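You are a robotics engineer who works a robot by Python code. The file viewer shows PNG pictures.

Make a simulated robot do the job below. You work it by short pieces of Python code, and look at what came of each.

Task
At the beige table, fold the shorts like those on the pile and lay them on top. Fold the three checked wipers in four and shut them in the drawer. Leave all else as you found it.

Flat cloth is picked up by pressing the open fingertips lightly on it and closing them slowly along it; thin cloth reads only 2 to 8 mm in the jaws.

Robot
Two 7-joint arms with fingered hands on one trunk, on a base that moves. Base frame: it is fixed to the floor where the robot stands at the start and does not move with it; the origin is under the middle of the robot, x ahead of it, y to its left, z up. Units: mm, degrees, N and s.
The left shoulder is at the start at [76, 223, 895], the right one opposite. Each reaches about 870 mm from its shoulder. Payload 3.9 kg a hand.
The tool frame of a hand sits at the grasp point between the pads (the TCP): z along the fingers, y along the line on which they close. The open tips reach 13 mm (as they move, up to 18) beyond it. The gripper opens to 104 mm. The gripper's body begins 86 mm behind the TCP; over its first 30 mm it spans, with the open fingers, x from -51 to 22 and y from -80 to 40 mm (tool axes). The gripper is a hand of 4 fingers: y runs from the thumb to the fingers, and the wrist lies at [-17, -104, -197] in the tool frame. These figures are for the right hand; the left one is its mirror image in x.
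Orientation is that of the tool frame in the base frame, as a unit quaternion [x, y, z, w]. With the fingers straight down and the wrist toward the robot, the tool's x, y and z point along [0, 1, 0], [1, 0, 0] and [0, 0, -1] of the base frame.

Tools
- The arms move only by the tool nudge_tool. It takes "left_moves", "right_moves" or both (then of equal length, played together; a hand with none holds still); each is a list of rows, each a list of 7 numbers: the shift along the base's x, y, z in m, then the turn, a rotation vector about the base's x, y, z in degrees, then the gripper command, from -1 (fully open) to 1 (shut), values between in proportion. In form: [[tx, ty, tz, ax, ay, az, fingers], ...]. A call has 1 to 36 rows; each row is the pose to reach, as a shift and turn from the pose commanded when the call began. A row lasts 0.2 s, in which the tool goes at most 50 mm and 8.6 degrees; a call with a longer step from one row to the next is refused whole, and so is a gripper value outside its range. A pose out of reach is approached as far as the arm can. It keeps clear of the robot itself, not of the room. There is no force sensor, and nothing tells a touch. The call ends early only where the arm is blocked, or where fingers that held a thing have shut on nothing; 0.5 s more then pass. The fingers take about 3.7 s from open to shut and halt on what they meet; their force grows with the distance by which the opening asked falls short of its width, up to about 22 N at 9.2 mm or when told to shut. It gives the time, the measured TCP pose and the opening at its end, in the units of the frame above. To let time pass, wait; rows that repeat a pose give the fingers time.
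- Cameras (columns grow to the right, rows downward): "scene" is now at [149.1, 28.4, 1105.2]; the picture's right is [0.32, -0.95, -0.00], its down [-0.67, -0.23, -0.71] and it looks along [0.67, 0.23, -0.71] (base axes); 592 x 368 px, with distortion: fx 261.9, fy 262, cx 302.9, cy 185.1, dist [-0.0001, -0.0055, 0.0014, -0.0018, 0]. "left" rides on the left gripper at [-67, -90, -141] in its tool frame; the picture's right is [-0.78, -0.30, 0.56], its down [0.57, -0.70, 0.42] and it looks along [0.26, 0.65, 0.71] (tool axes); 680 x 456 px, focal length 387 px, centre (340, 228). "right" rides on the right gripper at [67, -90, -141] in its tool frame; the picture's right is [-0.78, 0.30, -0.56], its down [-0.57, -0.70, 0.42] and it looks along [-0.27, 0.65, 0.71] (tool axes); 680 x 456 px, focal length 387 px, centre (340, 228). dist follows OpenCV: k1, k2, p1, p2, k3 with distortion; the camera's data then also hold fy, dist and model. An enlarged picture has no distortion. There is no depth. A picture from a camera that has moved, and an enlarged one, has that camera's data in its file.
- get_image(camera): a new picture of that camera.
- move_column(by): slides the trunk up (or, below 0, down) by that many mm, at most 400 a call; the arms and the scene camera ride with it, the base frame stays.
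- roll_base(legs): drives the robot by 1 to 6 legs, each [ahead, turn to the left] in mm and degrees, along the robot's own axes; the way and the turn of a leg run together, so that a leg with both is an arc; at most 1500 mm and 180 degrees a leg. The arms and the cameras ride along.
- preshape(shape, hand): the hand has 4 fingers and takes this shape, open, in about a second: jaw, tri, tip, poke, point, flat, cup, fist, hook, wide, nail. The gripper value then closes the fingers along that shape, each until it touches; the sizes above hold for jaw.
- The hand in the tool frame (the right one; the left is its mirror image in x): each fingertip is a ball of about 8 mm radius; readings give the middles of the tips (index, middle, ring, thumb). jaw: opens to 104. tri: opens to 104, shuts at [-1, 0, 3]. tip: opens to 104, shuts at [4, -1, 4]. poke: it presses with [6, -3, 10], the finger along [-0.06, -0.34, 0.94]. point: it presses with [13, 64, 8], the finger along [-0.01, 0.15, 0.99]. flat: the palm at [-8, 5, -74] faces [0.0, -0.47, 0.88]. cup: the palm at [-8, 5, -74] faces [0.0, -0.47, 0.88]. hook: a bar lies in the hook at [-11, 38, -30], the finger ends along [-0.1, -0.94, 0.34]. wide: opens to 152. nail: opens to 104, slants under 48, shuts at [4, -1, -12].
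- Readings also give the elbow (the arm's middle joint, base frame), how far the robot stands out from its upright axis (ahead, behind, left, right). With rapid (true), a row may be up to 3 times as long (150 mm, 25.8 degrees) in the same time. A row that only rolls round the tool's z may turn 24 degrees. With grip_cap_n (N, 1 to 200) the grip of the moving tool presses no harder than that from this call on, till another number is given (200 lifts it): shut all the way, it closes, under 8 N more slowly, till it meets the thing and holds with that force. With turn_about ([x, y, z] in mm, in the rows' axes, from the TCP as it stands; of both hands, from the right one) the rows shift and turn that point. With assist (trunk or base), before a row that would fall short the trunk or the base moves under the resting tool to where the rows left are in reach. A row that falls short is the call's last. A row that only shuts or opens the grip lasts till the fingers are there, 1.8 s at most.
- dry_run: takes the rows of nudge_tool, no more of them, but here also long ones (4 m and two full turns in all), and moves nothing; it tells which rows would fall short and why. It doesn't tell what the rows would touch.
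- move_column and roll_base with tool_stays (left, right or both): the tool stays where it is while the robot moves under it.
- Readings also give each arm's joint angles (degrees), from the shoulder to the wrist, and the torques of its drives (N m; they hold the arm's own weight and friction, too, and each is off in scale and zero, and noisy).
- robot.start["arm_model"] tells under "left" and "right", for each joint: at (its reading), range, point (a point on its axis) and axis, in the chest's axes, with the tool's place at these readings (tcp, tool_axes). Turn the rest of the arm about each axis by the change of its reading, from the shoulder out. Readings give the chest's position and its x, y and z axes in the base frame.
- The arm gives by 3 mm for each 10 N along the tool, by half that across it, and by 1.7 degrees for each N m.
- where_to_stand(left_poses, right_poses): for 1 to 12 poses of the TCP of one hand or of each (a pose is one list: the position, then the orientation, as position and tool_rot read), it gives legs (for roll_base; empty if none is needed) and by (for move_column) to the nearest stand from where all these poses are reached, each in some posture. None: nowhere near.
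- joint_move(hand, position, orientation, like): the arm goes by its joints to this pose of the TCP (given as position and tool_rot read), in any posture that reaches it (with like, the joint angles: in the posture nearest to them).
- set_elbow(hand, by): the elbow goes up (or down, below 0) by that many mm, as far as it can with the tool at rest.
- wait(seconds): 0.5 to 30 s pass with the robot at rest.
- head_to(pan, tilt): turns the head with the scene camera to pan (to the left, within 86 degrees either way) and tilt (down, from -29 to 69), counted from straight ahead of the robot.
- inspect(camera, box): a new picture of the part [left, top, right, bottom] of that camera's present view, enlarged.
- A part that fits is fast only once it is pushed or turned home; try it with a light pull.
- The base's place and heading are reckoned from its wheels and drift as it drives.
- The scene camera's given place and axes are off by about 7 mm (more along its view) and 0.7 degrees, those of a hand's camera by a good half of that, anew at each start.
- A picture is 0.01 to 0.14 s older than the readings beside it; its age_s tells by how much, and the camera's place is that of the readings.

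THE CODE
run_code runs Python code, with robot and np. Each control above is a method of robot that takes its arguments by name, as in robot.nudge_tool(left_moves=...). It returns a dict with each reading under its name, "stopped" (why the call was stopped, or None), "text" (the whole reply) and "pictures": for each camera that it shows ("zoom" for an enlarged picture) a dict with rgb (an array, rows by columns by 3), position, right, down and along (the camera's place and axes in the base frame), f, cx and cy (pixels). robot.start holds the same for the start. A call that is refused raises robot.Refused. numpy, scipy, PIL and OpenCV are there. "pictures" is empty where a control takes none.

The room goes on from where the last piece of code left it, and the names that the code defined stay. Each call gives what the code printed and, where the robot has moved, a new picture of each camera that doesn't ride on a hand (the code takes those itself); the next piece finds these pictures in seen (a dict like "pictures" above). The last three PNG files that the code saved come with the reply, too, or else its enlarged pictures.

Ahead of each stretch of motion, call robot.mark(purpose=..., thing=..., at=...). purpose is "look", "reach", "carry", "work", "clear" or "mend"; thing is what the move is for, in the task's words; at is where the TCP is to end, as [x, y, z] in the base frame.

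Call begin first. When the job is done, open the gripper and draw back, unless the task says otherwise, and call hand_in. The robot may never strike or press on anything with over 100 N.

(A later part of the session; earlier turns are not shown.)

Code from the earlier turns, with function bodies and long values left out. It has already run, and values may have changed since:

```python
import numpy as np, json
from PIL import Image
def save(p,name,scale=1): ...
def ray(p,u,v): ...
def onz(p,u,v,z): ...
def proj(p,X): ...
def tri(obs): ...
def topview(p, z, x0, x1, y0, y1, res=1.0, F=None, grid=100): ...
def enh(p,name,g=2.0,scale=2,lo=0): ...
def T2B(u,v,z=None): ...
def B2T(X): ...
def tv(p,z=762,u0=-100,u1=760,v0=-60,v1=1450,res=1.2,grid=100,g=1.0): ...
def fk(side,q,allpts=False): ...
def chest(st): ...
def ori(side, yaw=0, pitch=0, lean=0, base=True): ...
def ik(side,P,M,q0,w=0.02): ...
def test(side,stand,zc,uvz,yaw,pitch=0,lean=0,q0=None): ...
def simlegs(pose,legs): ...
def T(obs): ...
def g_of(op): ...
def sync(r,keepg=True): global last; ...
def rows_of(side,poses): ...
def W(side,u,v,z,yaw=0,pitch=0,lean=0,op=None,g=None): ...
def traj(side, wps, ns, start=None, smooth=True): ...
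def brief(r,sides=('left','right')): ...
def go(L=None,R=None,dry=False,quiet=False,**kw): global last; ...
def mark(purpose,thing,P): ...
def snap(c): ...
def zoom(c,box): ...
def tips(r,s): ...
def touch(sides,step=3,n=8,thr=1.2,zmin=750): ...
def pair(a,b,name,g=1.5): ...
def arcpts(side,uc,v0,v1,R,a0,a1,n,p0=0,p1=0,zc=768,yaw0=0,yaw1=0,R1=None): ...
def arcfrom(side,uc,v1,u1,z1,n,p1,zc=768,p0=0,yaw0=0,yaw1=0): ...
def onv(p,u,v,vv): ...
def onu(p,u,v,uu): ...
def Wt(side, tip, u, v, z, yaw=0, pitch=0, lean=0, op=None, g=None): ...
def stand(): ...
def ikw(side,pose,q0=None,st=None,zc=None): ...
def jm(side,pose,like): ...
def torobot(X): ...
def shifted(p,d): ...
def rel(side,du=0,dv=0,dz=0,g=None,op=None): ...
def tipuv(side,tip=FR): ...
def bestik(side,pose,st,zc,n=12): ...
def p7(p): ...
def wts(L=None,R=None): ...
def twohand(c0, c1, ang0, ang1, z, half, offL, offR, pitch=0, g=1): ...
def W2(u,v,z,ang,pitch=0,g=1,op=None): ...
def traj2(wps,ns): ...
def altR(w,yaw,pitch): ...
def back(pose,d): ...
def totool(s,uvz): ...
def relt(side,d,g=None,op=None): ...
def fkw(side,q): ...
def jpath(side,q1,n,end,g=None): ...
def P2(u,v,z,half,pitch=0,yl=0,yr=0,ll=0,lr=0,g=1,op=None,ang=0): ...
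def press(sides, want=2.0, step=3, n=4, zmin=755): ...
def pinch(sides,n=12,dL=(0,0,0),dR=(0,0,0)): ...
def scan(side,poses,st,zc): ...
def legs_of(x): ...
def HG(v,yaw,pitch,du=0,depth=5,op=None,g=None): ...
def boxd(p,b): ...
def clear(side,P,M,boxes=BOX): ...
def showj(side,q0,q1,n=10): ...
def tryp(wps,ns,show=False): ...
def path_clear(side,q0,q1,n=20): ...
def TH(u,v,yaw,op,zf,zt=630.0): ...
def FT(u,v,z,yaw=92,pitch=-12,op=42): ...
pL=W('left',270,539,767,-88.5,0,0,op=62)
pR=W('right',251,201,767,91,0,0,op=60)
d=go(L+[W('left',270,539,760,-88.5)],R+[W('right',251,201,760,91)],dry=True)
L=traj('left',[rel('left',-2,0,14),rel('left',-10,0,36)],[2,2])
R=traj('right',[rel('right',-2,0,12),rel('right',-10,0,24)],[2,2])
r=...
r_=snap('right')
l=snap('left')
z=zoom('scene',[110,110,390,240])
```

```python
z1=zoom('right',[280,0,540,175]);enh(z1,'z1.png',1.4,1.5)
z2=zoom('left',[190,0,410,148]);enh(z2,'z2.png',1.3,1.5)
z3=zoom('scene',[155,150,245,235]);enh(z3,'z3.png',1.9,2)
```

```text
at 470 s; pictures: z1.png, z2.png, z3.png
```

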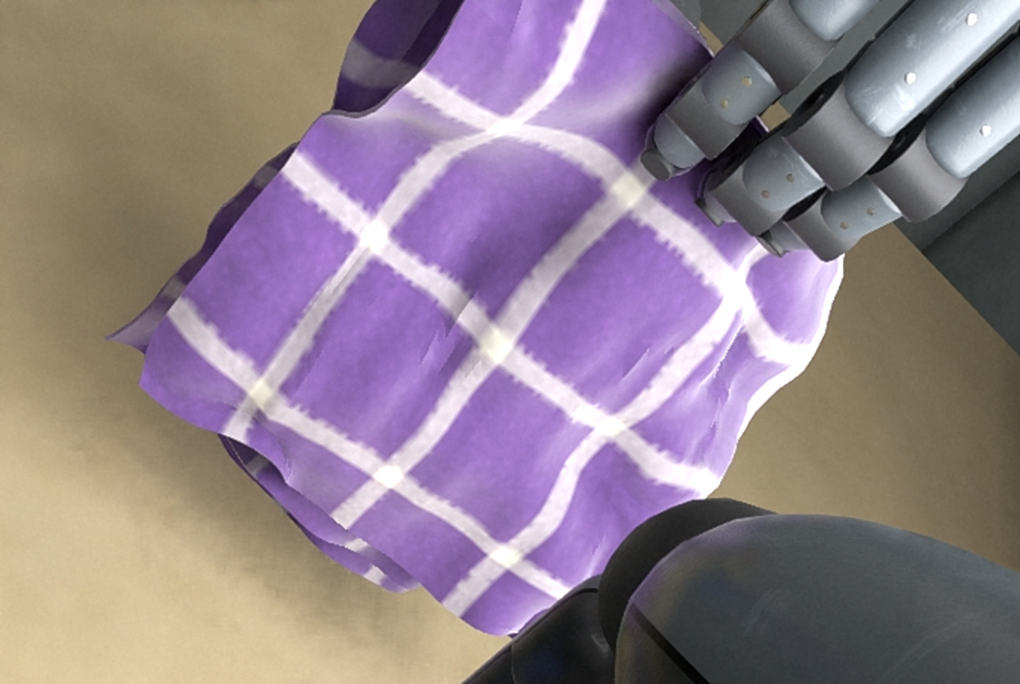

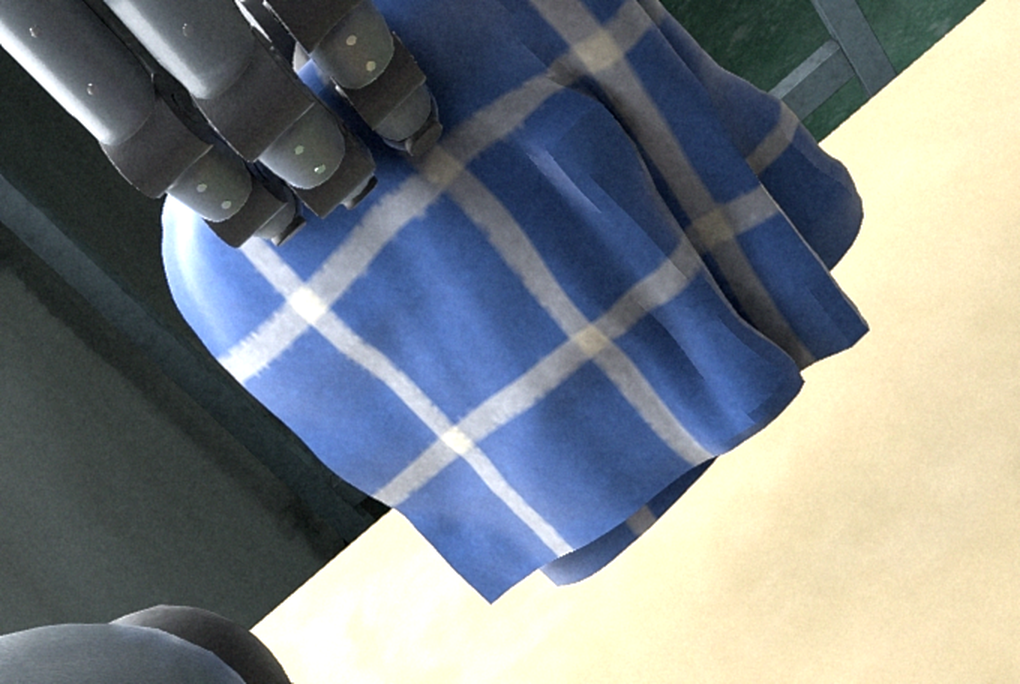

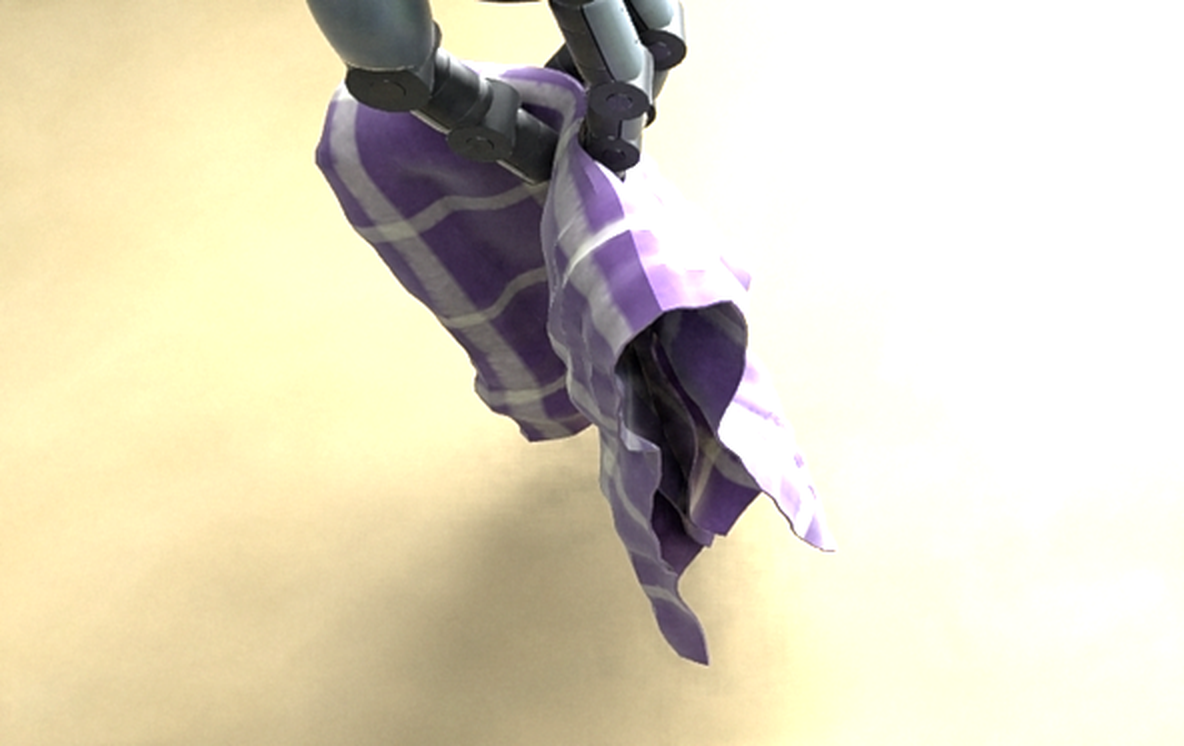

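```python
uu=-114
wa=[W('left',130,540,948,-89,0,0,g=1),W('left',-30,530,940,-90,0,0,g=1),W('left',-105,510,885,-90,0,0,g=1),W('left',uu,492,830,-90,-2,0,g=1)]
wb=[W('left',uu,425,790,-90,-9,0,g=1),W('left',uu,355,742,-90,-14,0,g=1),W('left',uu,300,712,-90,-15,0,g=1),W('left',uu,268,685,-90,-15,0,g=1),W('left',uu,252,655,-90,-15,0,g=1)]
L=traj('left',wa,[4,4,3,2])
d=go(L+wb,None,dry=True)
q=last['left_joint angles']
for w in wa+wb:
    o=ikw('left',w,q);q=o[0];print(np.round(B2T(w[0])),o)
if d['text'].startswith('every'):
    mark('carry','purple wiper',wb[-1][0]);r=go(L,None)
    l=snap('left');enh(l,'h.png',1.6,1.4)
    z=zoom('scene',[180,215,420,365]);enh(z,'z.png',1.7,1.8)
```

```text
every row is in reach
left fingertips at the last pose, as now bent (base frame): [[501.0, 193.0, 649.0], [520.0, 191.0, 650.0], [540.0, 191.0, 654.0], [511.0, 207.0, 656.0]]
[130. 540. 948.] (array([ 33.,  48., -35., 101.,  86., -73., -51.]), 0.0, 0.0, array([-164.,  808., 1148.]))
[-30. 530. 940.] (array([  8.,  61., -30., 134.,  77., -66., -40.]), 0.0, 0.0, array([-277.,  864., 1150.]))
[-105.  510.  885.] (array([ -5.,  60., -38., 139.,  61., -59., -39.]), 0.0, 0.0, array([-331.,  860., 1135.]))
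[-114.  492.  830.] (array([ -4.,  53., -47., 132.,  50., -58., -39.]), 0.0, 0.0, array([-334.,  835., 1102.]))
[-114.  425.  790.] (array([  2.,  36., -58., 121.,  33., -64., -30.]), 0.0, 0.0, array([-307.,  770., 1050.]))
[-114.  355.  742.] (array([  7.,  21., -66., 103.,  23., -65., -25.]), 0.0, 0.0, array([-281.,  696., 1021.]))
[-114.  300.  712.] (array([ 10.,  10., -69.,  89.,  21., -62., -22.]), 0.0, 0.0, array([-267.,  640., 1014.]))
[-114.  268.  685.] (array([ 12.,   3., -71.,  77.,  20., -57., -22.]), 0.0, 0.0, array([-258.,  604., 1016.]))
[-114.  252.  655.] (array([ 14.,  -2., -72.,  65.,  21., -51., -23.]), 0.0, 0.0, array([-253.,  576., 1020.]))
t 473.2 stopped None
left uvz [-114.77  491.91  831.7 ] err [-0.77  0.1   1.7 ] aerr [-0.04  0.01  0.26] op 5.3
   tips [[-8.3, 12.4, 4.0], [11.1, 11.1, 4.5], [29.8, 4.7, 0.8], [-2.2, -3.6, 1.7]] 
   q [-2.6, 56.0, -50.0, 133.1, 49.3, -53.8, -36.1] tq [3.27, 3.39, 4.22, 7.45, -0.29, 0.47, -0.06] elb [-339.1   846.78 1114.1 ]
base [-411.77  395.02] 0.5000000000000018 chest z 1297.5
at 474 s; pictures: scene, h.png, z.png
```

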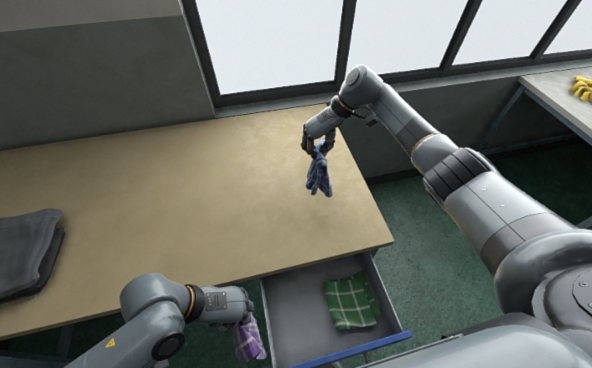

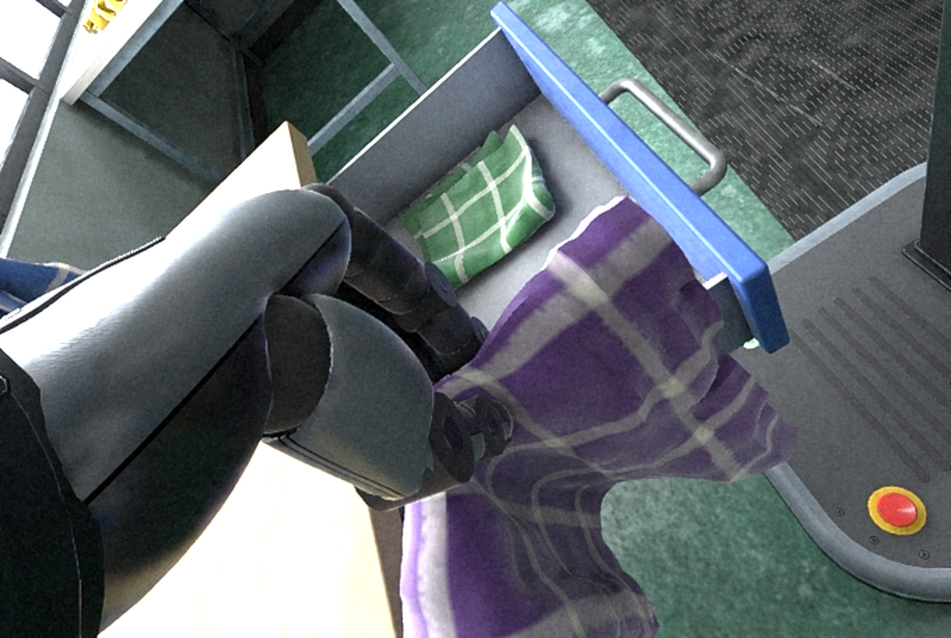

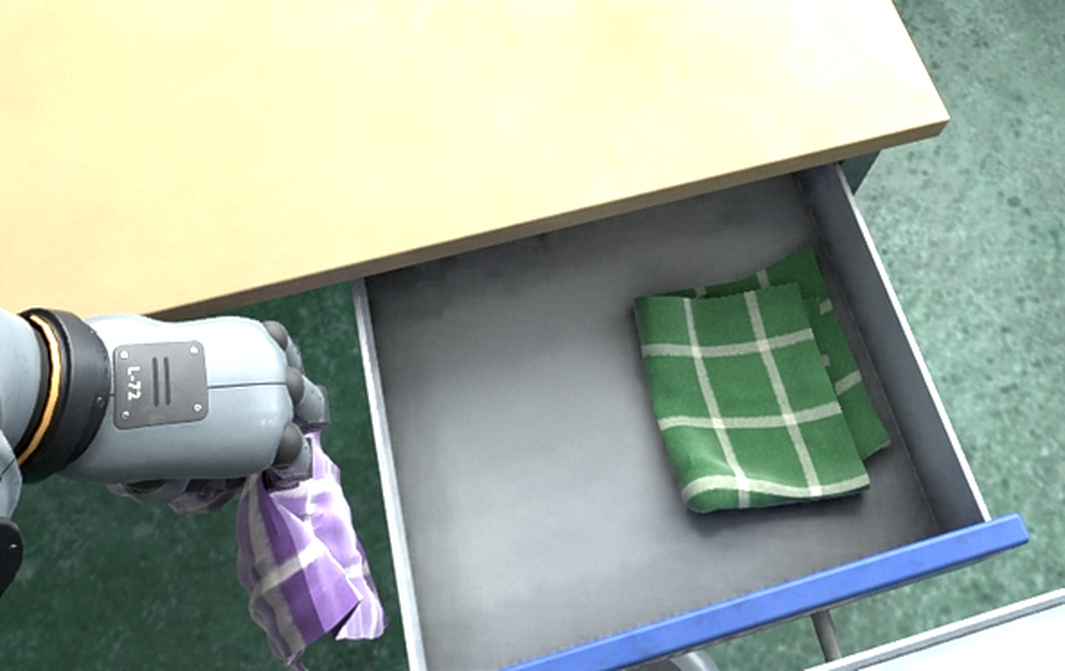

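```python
print(B2T(onz(z,380/1.8,632/1.8,680)),B2T(onz(l,795/1.4,440/1.4,675)),B2T(onz(l,705/1.4,285/1.4,702)),B2T(onz(l,725/1.4,275/1.4,702)))
uu=-103
wb=[W('left',uu-3,470,812,-90,-5,0,g=1),W('left',uu,420,785,-90,-10,0,g=1),W('left',uu,355,742,-90,-14,0,g=1),W('left',uu,315,722,-90,-15,0,g=1)]
L=traj('left',wb,[2,3,4,2])
d=go(L,None,dry=True)
r=go(L,None)
l=snap('left');enh(l,'h.png',1.6,1.4)
z=zoom('scene',[215,245,405,364]);enh(z,'z.png',1.7,1.8)
```

```text
[-187.22  454.53  680.  ] [-198.5   503.38  675.  ] [-209.98  420.79  702.  ] [-220.83  422.37  702.  ]
every row is in reach
left fingertips at the last pose, as now bent (base frame): [[527.0, 253.0, 716.0], [546.0, 249.0, 717.0], [565.0, 250.0, 721.0], [536.0, 266.0, 723.0]]
t 477.8 stopped None
left uvz [-104.17  314.17  723.6 ] err [-1.33 -0.53  1.6 ] aerr [ 0.1  -0.52 -0.04] op 5.3
   tips [[-7.2, 12.4, 4.5], [10.6, 10.3, 3.3], [29.8, 4.7, 0.8], [-2.2, -3.6, 1.7]] 
   q [13.0, 14.7, -71.7, 93.3, 22.3, -62.1, -19.0] tq [5.01, -4.94, 2.71, 7.92, -0.61, 0.3, -0.05] elb [-267.61  662.47 1018.  ]
base [-411.77  395.02] 0.5000000000000018 chest z 1297.5
at 478 s; pictures: scene, h.png, z.png
```

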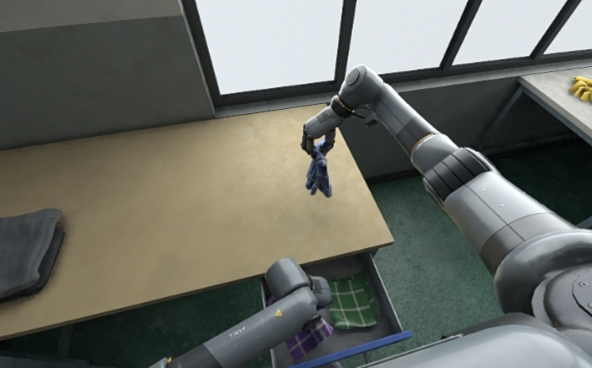

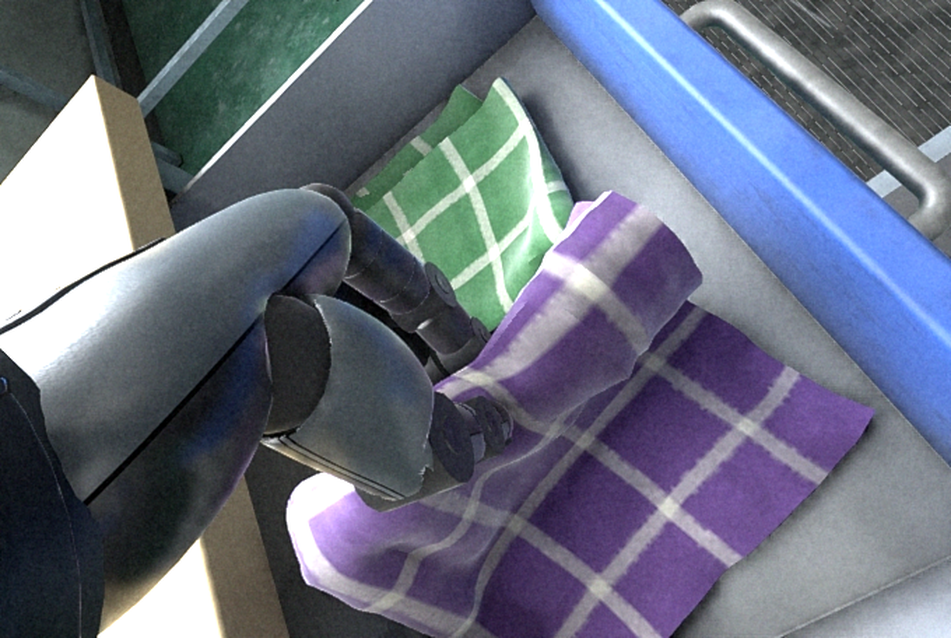

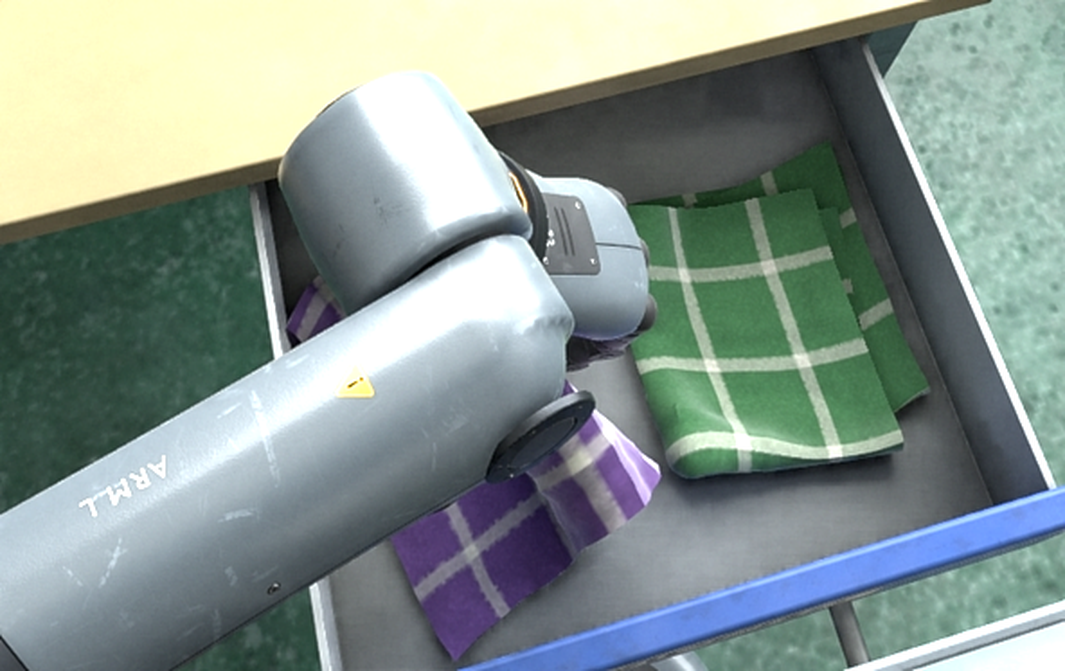

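```python
wb=[W('left',-105,288,698,-98,-15,0,g=1),W('left',-108,268,672,-105,-15,0,g=1),W('left',-110,256,654,-108,-15,0,g=1)]
L=traj('left',wb,[2,2,2])
d=go(L,None,dry=True)
BX2=dict(front=(-245,-224,56,450,600,715),lwall=(-231,20,421,428,600,704),table=(0,710,20,1360,722,752))
print([min(clear('left',p[0],p[1],BX2).values()) for p in L])
if d['text'].startswith('every'):
    r=go(L,None)
    l=snap('left');enh(l,'h.png',1.6,1.4)
    z=zoom('scene',[215,245,405,364]);enh(z,'z.png',1.7,1.8)
```

```text
every row is in reach
left fingertips at the last pose, as now bent (base frame): [[504.0, 201.0, 648.0], [521.0, 193.0, 649.0], [540.0, 186.0, 653.0], [517.0, 210.0, 655.0]]
[51, 48, 47, 46, 47, 48]
t 479.8 stopped None
left uvz [-111.19  255.13  655.4 ] err [-1.36 -0.57  1.4 ] aerr [-0.26 -0.62  0.37] op 5.3
   tips [[-7.2, 12.4, 4.5], [10.6, 10.3, 3.3], [29.8, 4.7, 0.8], [-2.2, -3.6, 1.7]] 
   q [21.8, -0.5, -79.2, 65.6, 34.2, -51.4, -36.9] tq [6.11, -7.46, 2.65, 6.99, -0.55, 0.21, 0.0] elb [-233.35  581.48 1027.8 ]
base [-411.77  395.02] 0.5000000000000018 chest z 1297.5
at 480 s; pictures: scene, h.png, z.png
```

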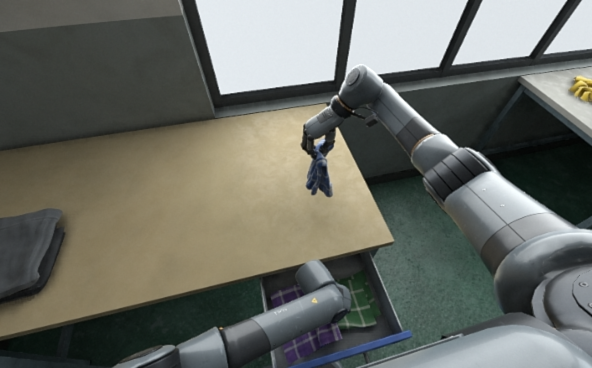

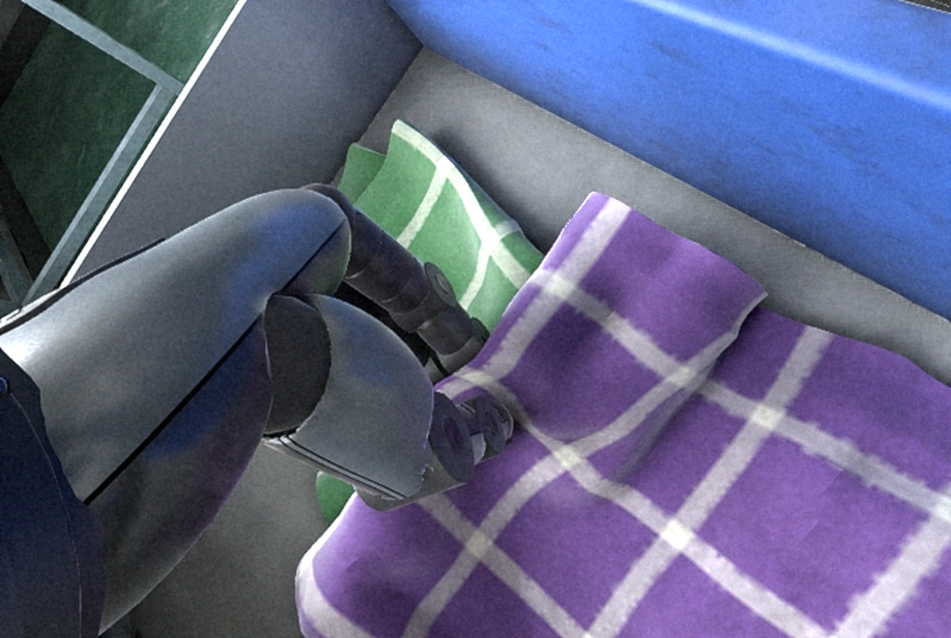

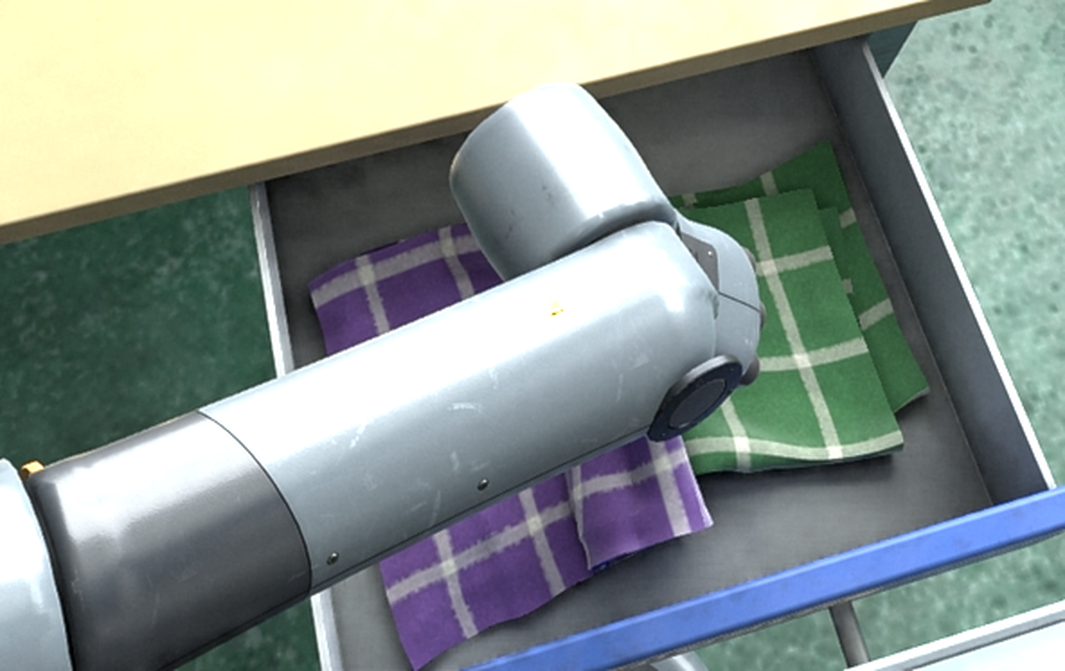

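```python
wps=[W('left',-110,257,652,-108,-15,0,op=30),W('left',-115,236,657,-106,-12,0,op=34),W('left',-118,230,685,-102,-6,0,op=44),W('left',-112,290,780,-92,0,0,op=56),W('left',-95,420,830,-85,0,0,op=58),W('left',-60,560,860,-75,0,0,op=58)]
L=traj('left',wps,[4,2,2,3,4,4])
d=go(L,None,dry=True)
if d['text'].startswith('every'):
    mark('clear','purple wiper',wps[-1][0]);r=go(L,None)
    l=snap('left');enh(l,'h.png',1.6,1.4)
    z=zoom('scene',[250,250,400,366]);enh(z,'z.png',1.8,1.8)
    Image.fromarray(tv(z,630,-235,25,70,450,0.35,25,1.8)).save('tv.png')
```

```text
every row is in reach
left fingertips at the last pose, as now bent (base frame): [[629.0, 477.0, 857.0], [648.0, 479.0, 857.0], [667.0, 485.0, 861.0], [635.0, 493.0, 860.0]]
t 485.1 stopped None
left uvz [-60.94 559.07 861.8 ] err [-1.14 -0.68  1.8 ] aerr [ 0.01 -0.46  0.08] op 56.8
   tips [[-9.8, 36.3, 3.5], [11.3, 35.8, 3.8], [32.6, 35.8, 1.1], [-0.3, -37.4, 3.3]] 
   q [2.1, 74.3, -47.4, 134.4, 59.5, -36.9, -25.0] tq [5.28, 5.37, 5.12, 4.97, -0.58, 0.38, 0.02] elb [-320.23  891.42 1197.  ]
base [-411.77  395.02] 0.5000000000000018 chest z 1298.0
at 486 s; pictures: scene, h.png, z.png, tv.png
```

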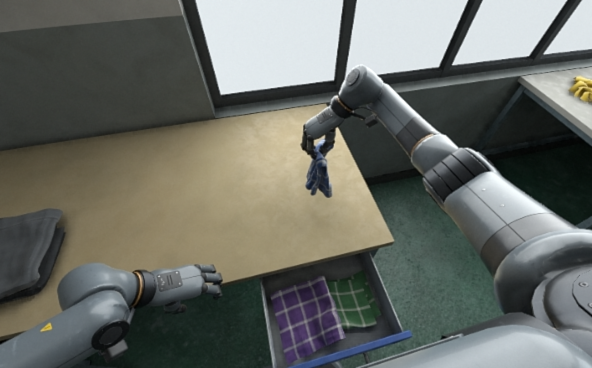

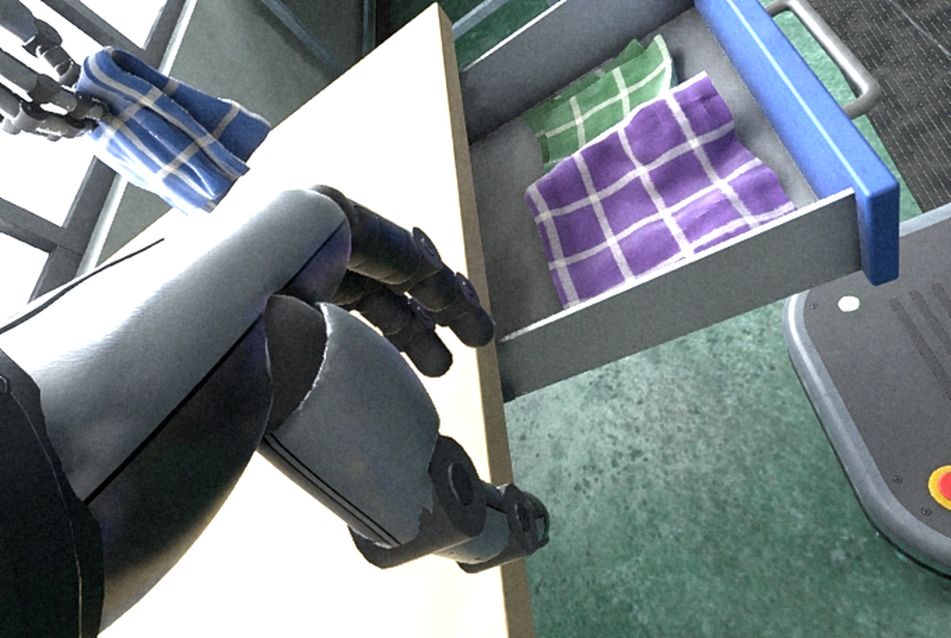

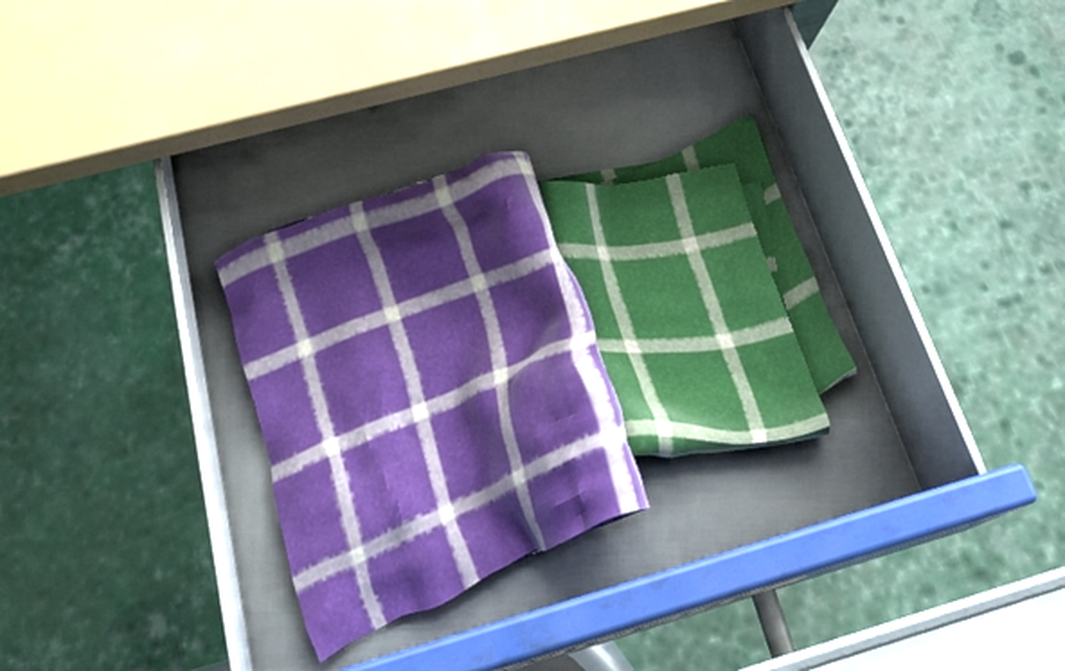

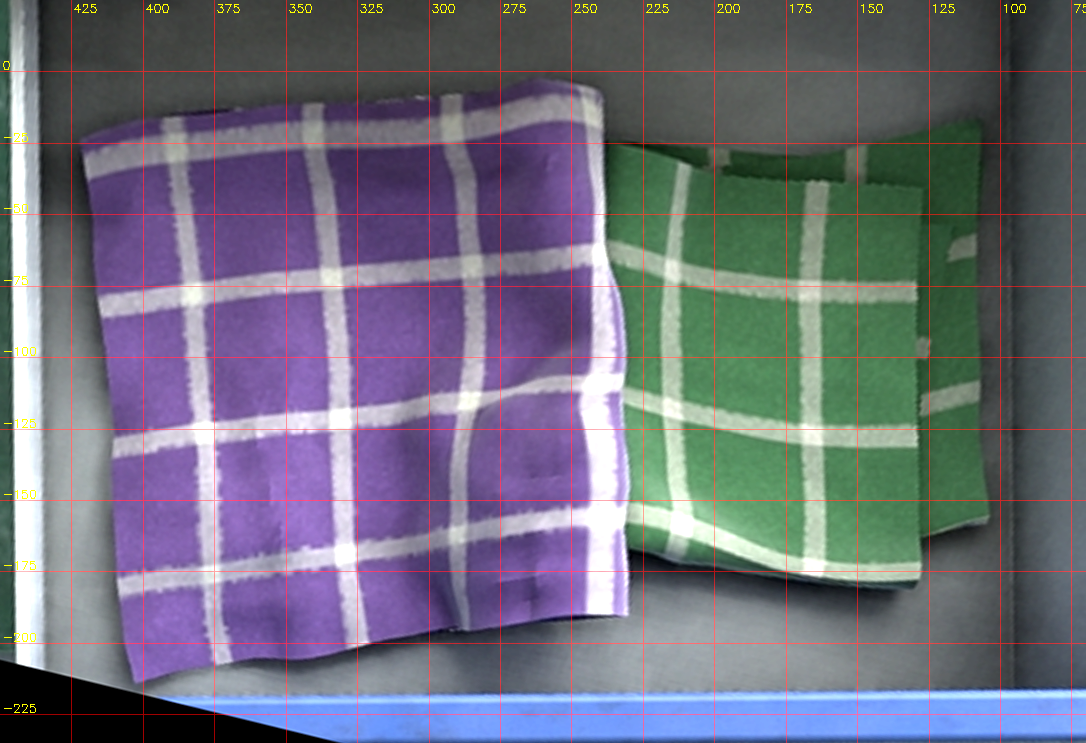

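```python
uu=-108
wa=[W('right',110,270,925,91,0,0,g=1),W('right',-40,400,905,90,0,0,g=1),W('right',-100,478,860,90,0,0,g=1),W('right',uu,484,800,90,3,0,g=1)]
wb=[W('right',uu,420,772,90,10,0,g=1),W('right',uu,355,735,90,16,0,g=1),W('right',uu,305,705,90,20,0,g=1),W('right',uu,275,662,90,20,0,g=1)]
R=traj('right',wa,[4,5,3,2])
L=traj('left',[W('left',-45,690,880,-62,0,0,op=58),W('left',-40,725,885,-55,0,0,op=58)],[5,2]);L=L+[L[-1]]*(len(R)-len(L))
d=go(L+[L[-1]]*len(wb),R+wb,dry=True)
q=last['right_joint angles']
for w in wa+wb:
    o=ikw('right',w,q);q=o[0];print(np.round(B2T(w[0])),o)
```

```text
every row is in reach
left fingertips at the last pose, as now bent (base frame): [[700.0, 608.0, 882.0], [719.0, 615.0, 882.0], [739.0, 623.0, 886.0], [682.0, 679.0, 883.0]]
right fingertips at the last pose, as now bent (base frame): [[518.0, 236.0, 664.0], [536.0, 231.0, 664.0], [554.0, 221.0, 666.0], [521.0, 219.0, 661.0]]
[110. 270. 925.] (array([  25.,   37.,  -23.,   81., -102.,   80.,  107.]), 0.0, 0.0, array([-175.,   20., 1100.]))
[-40. 400. 905.] (array([  12.,   32.,  -34.,  109., -120.,   73.,  130.]), 0.0, 0.0, array([-239.,   39., 1054.]))
[-100.  478.  860.] (array([   9.,   23.,  -45.,  107., -134.,   67.,  137.]), 0.0, 0.0, array([-257.,   83., 1029.]))
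[-108.  484.  800.] (array([   5.,   22.,  -47.,   97., -131.,   56.,  128.]), 0.0, 0.0, array([-276.,   86., 1024.]))
[-108.  420.  772.] (array([  -3.,   29.,  -41.,   94., -113.,   50.,  105.]), 0.0, 0.0, array([-321.,   50., 1033.]))
[-108.  355.  735.] (array([-10.,  29., -33.,  85., -96.,  53.,  79.]), 0.0, 0.0, array([-356.,   45., 1036.]))
[-108.  305.  705.] (array([-11.,  28., -27.,  75., -86.,  59.,  64.]), 0.0, 0.0, array([-361.,   48., 1035.]))
[-108.  275.  662.] (array([ -8.,  25., -26.,  62., -83.,  61.,  53.]), 0.0, 0.0, array([-345.,   60., 1029.]))
at 486 s; pictures: scene
```

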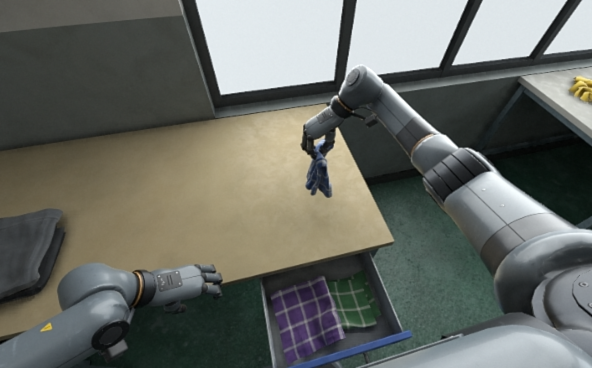

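```python
mark('carry','blue wiper',wb[-1][0]);r=go(L,R,quiet=True);print(r['right_opening'])
if not r['stopped']:
    R2=traj('right',[W('right',uu,462,788,90,6,0,g=1)]+wb[:2],[1,2,3])
    r=go(None,R2)
l=snap('left');r_=snap('right');pair(l,r_,'h.png',1.6)
z=zoom('scene',[215,245,405,364]);enh(z,'z.png',1.7,1.8)
```

```text
4.7
t 491.2 stopped None
right uvz [-109.34  355.21  737.3 ] err [-1.25  0.52  2.3 ] aerr [-0.08 -0.56 -0.41] op 4.7
   tips [[7.9, 9.4, 4.3], [-11.4, 9.0, 2.7], [-30.3, 5.3, 0.8], [1.1, -6.5, 0.8]] 
   q [-8.4, 34.4, -38.9, 86.9, -90.0, 46.7, 79.0] tq [5.51, 4.09, 3.04, 6.95, 0.91, 0.11, -0.2] elb [-363.61   25.61 1046.9 ]
base [-411.77  395.02] 0.5000000000000018 chest z 1297.9
at 491 s; pictures: scene, h.png, z.png
```

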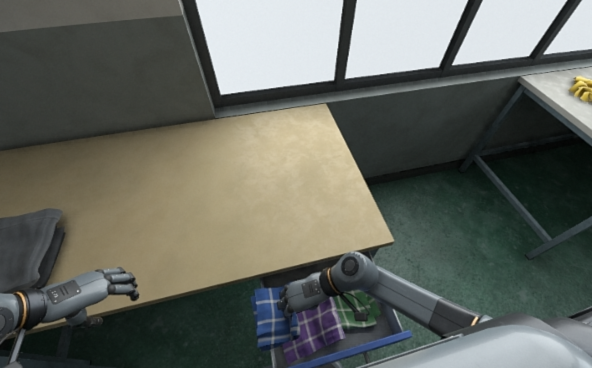

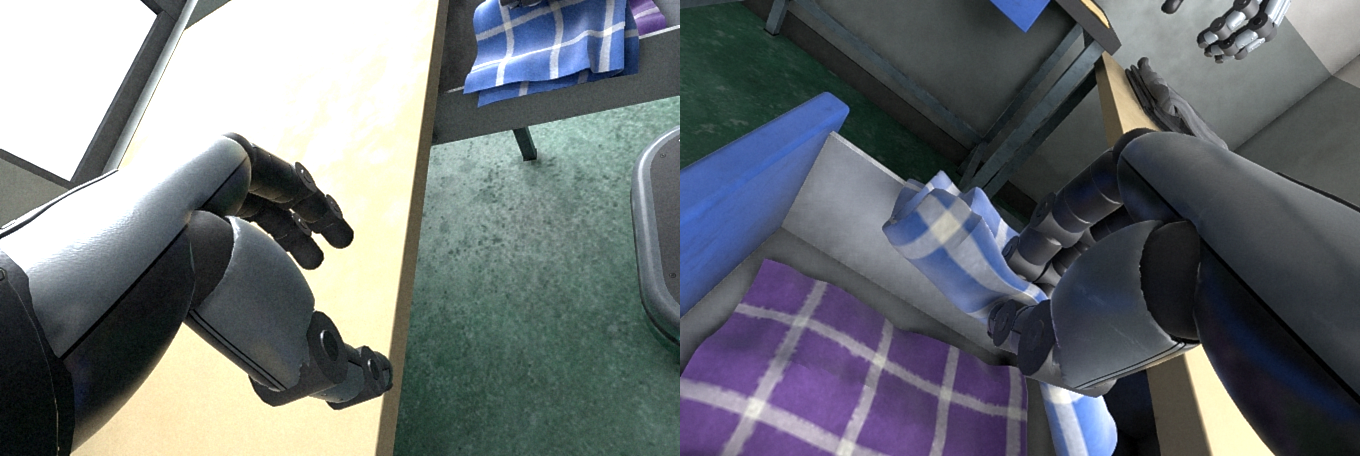

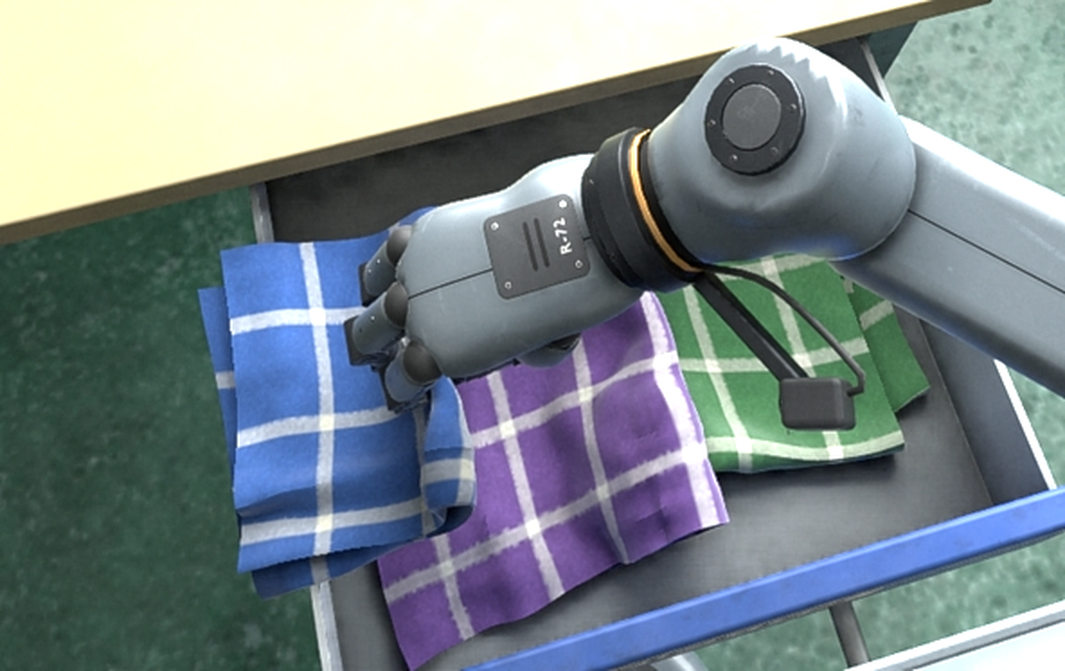

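```python
wb=[W('right',-106,312,715,93,19,0,g=1),W('right',-104,296,690,96,20,0,g=1),W('right',-103,284,668,97,20,0,g=1),W('right',-103,280,660,97,20,0,g=1)]
R=traj('right',wb,[2,2,2,1])
d=go(None,R,dry=True)
r=go(None,R)
l=snap('left');r_=snap('right');pair(l,r_,'h.png',1.6)
z=zoom('scene',[250,250,400,366]);enh(z,'z.png',1.8,1.8)
```

```text
every row is in reach
right fingertips at the last pose, as now bent (base frame): [[523.0, 239.0, 662.0], [542.0, 236.0, 662.0], [560.0, 229.0, 664.0], [528.0, 223.0, 659.0]]
t 493.2 stopped None
right uvz [-104.2  280.5  662.2] err [-1.05  0.77  2.2 ] aerr [ 0.06 -0.26 -0.45] op 4.7
   tips [[7.9, 9.4, 4.3], [-10.1, 10.0, 2.9], [-30.3, 5.3, 0.8], [1.1, -6.5, 0.8]] 
   q [-2.6, 29.7, -35.9, 59.6, -75.9, 60.8, 50.4] tq [5.92, 5.53, 3.26, 5.02, 0.75, 0.53, -0.18] elb [-331.5    45.89 1035.  ]
base [-411.77  395.02] 0.5000000000000018 chest z 1297.9
at 493 s; pictures: scene, h.png, z.png
```

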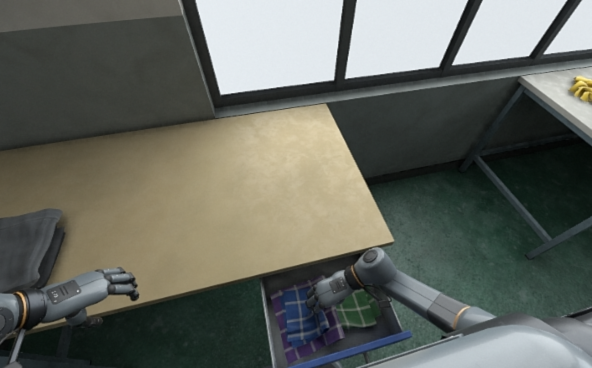

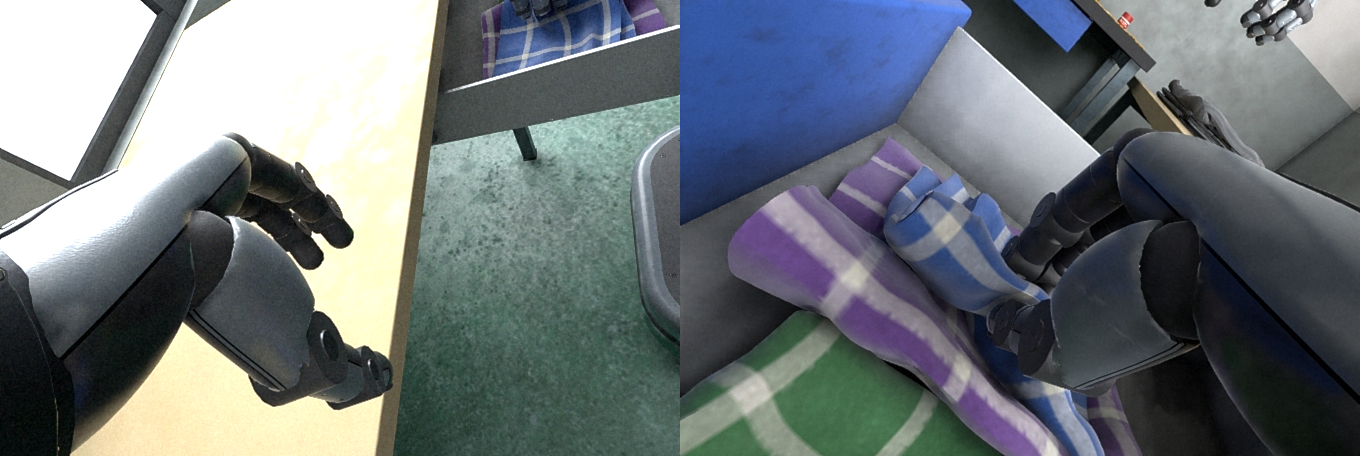

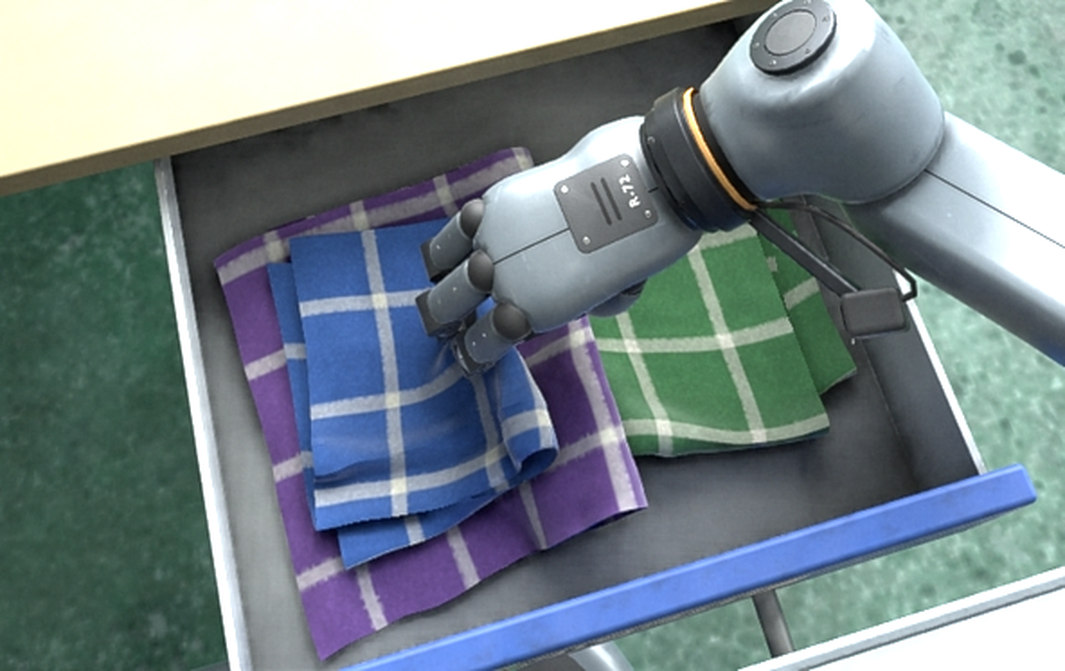

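```python
wps=[W('right',-103,279,664,97,10,0,op=28),W('right',-101,256,672,97,2,0,op=32),W('right',-101,248,700,95,2,0,op=42),W('right',-104,205,790,85,5,0,op=50),W('right',-110,130,830,65,10,0,op=50)]
R=traj('right',wps,[4,2,2,3,3])
d=go(None,R,dry=True)
if d['text'].startswith('every'):
    mark('clear','blue wiper',wps[-1][0]);r=go(None,R)
    l=snap('left');r_=snap('right');pair(l,r_,'h.png',1.6)
    z=zoom('scene',[250,250,400,366]);enh(z,'z.png',1.8,1.8)
    Image.fromarray(tv(z,640,-235,25,70,450,0.35,25,1.8)).save('tv.png')
```

```text
every row is in reach
right fingertips at the last pose, as now bent (base frame): [[488.0, 97.0, 830.0], [502.0, 85.0, 831.0], [514.0, 69.0, 833.0], [483.0, 80.0, 830.0]]
t 497.1 stopped None
right uvz [-110.75  130.48  831.8 ] err [-0.62  0.65  1.8 ] aerr [-0.68 -0.13 -0.14] op 48.8
   tips [[10.2, 32.5, 3.8], [-11.0, 32.8, 4.0], [-31.8, 33.4, -0.5], [0.0, -33.5, 3.1]] 
   q [-37.5, 58.7, -9.6, 106.5, -70.5, 41.7, 82.2] tq [0.72, 8.52, 5.53, 4.85, 0.79, 0.05, -0.28] elb [-464.58  -61.79 1171.9 ]
base [-411.87  394.99] 0.5000000000000018 chest z 1298.4
at 497 s; pictures: scene, h.png, z.png, tv.png
```

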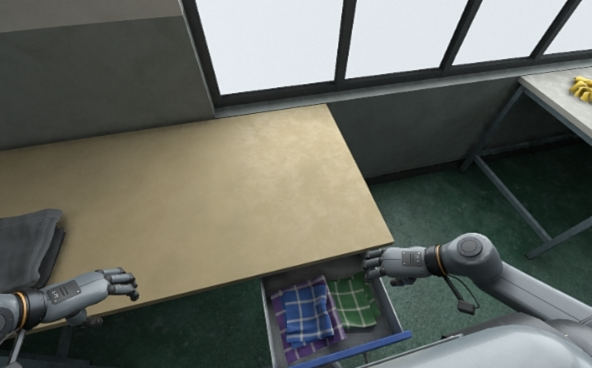

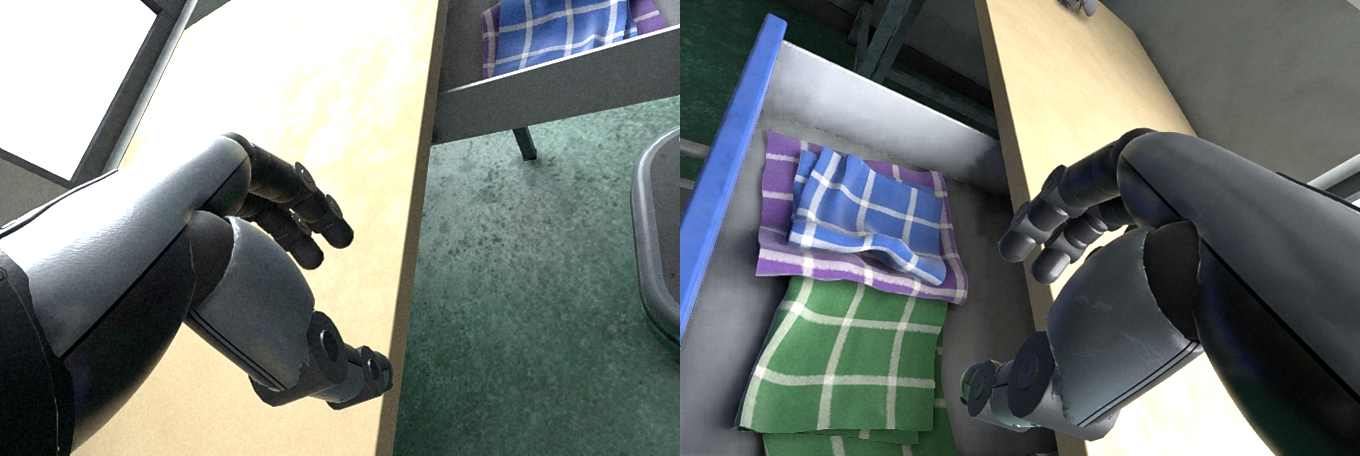

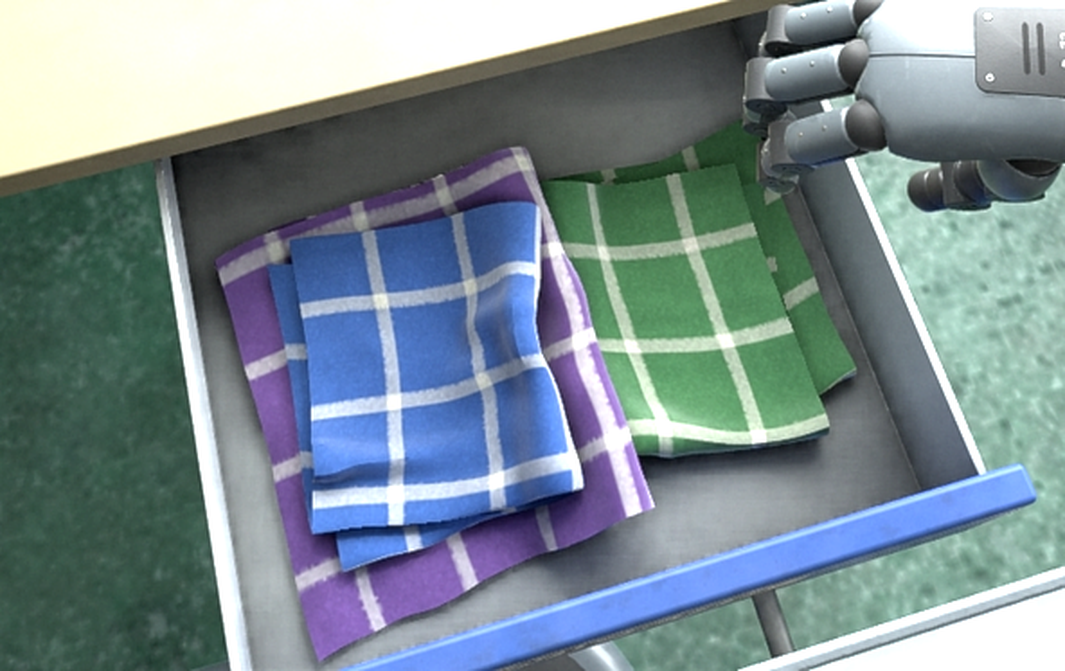

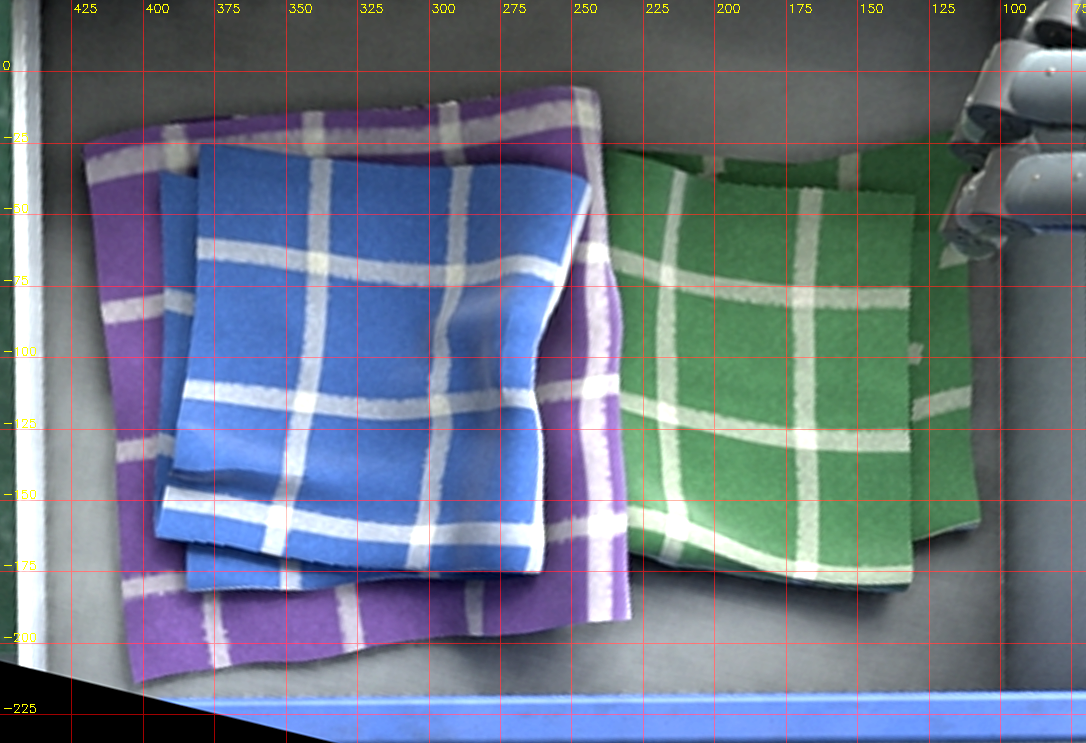

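```python
zr=zoom('right',[40,120,320,456]);enh(zr,'z2.png',1.5,1.8)
zr2=zoom('right',[60,130,300,315]);enh(zr2,'z3.png',1.5,1.8)
print(zr['rgb'].shape,zr2['rgb'].shape)
```

```text
(456, 680, 3) (456, 680, 3)
at 497 s; pictures: z2.png, z3.png
```

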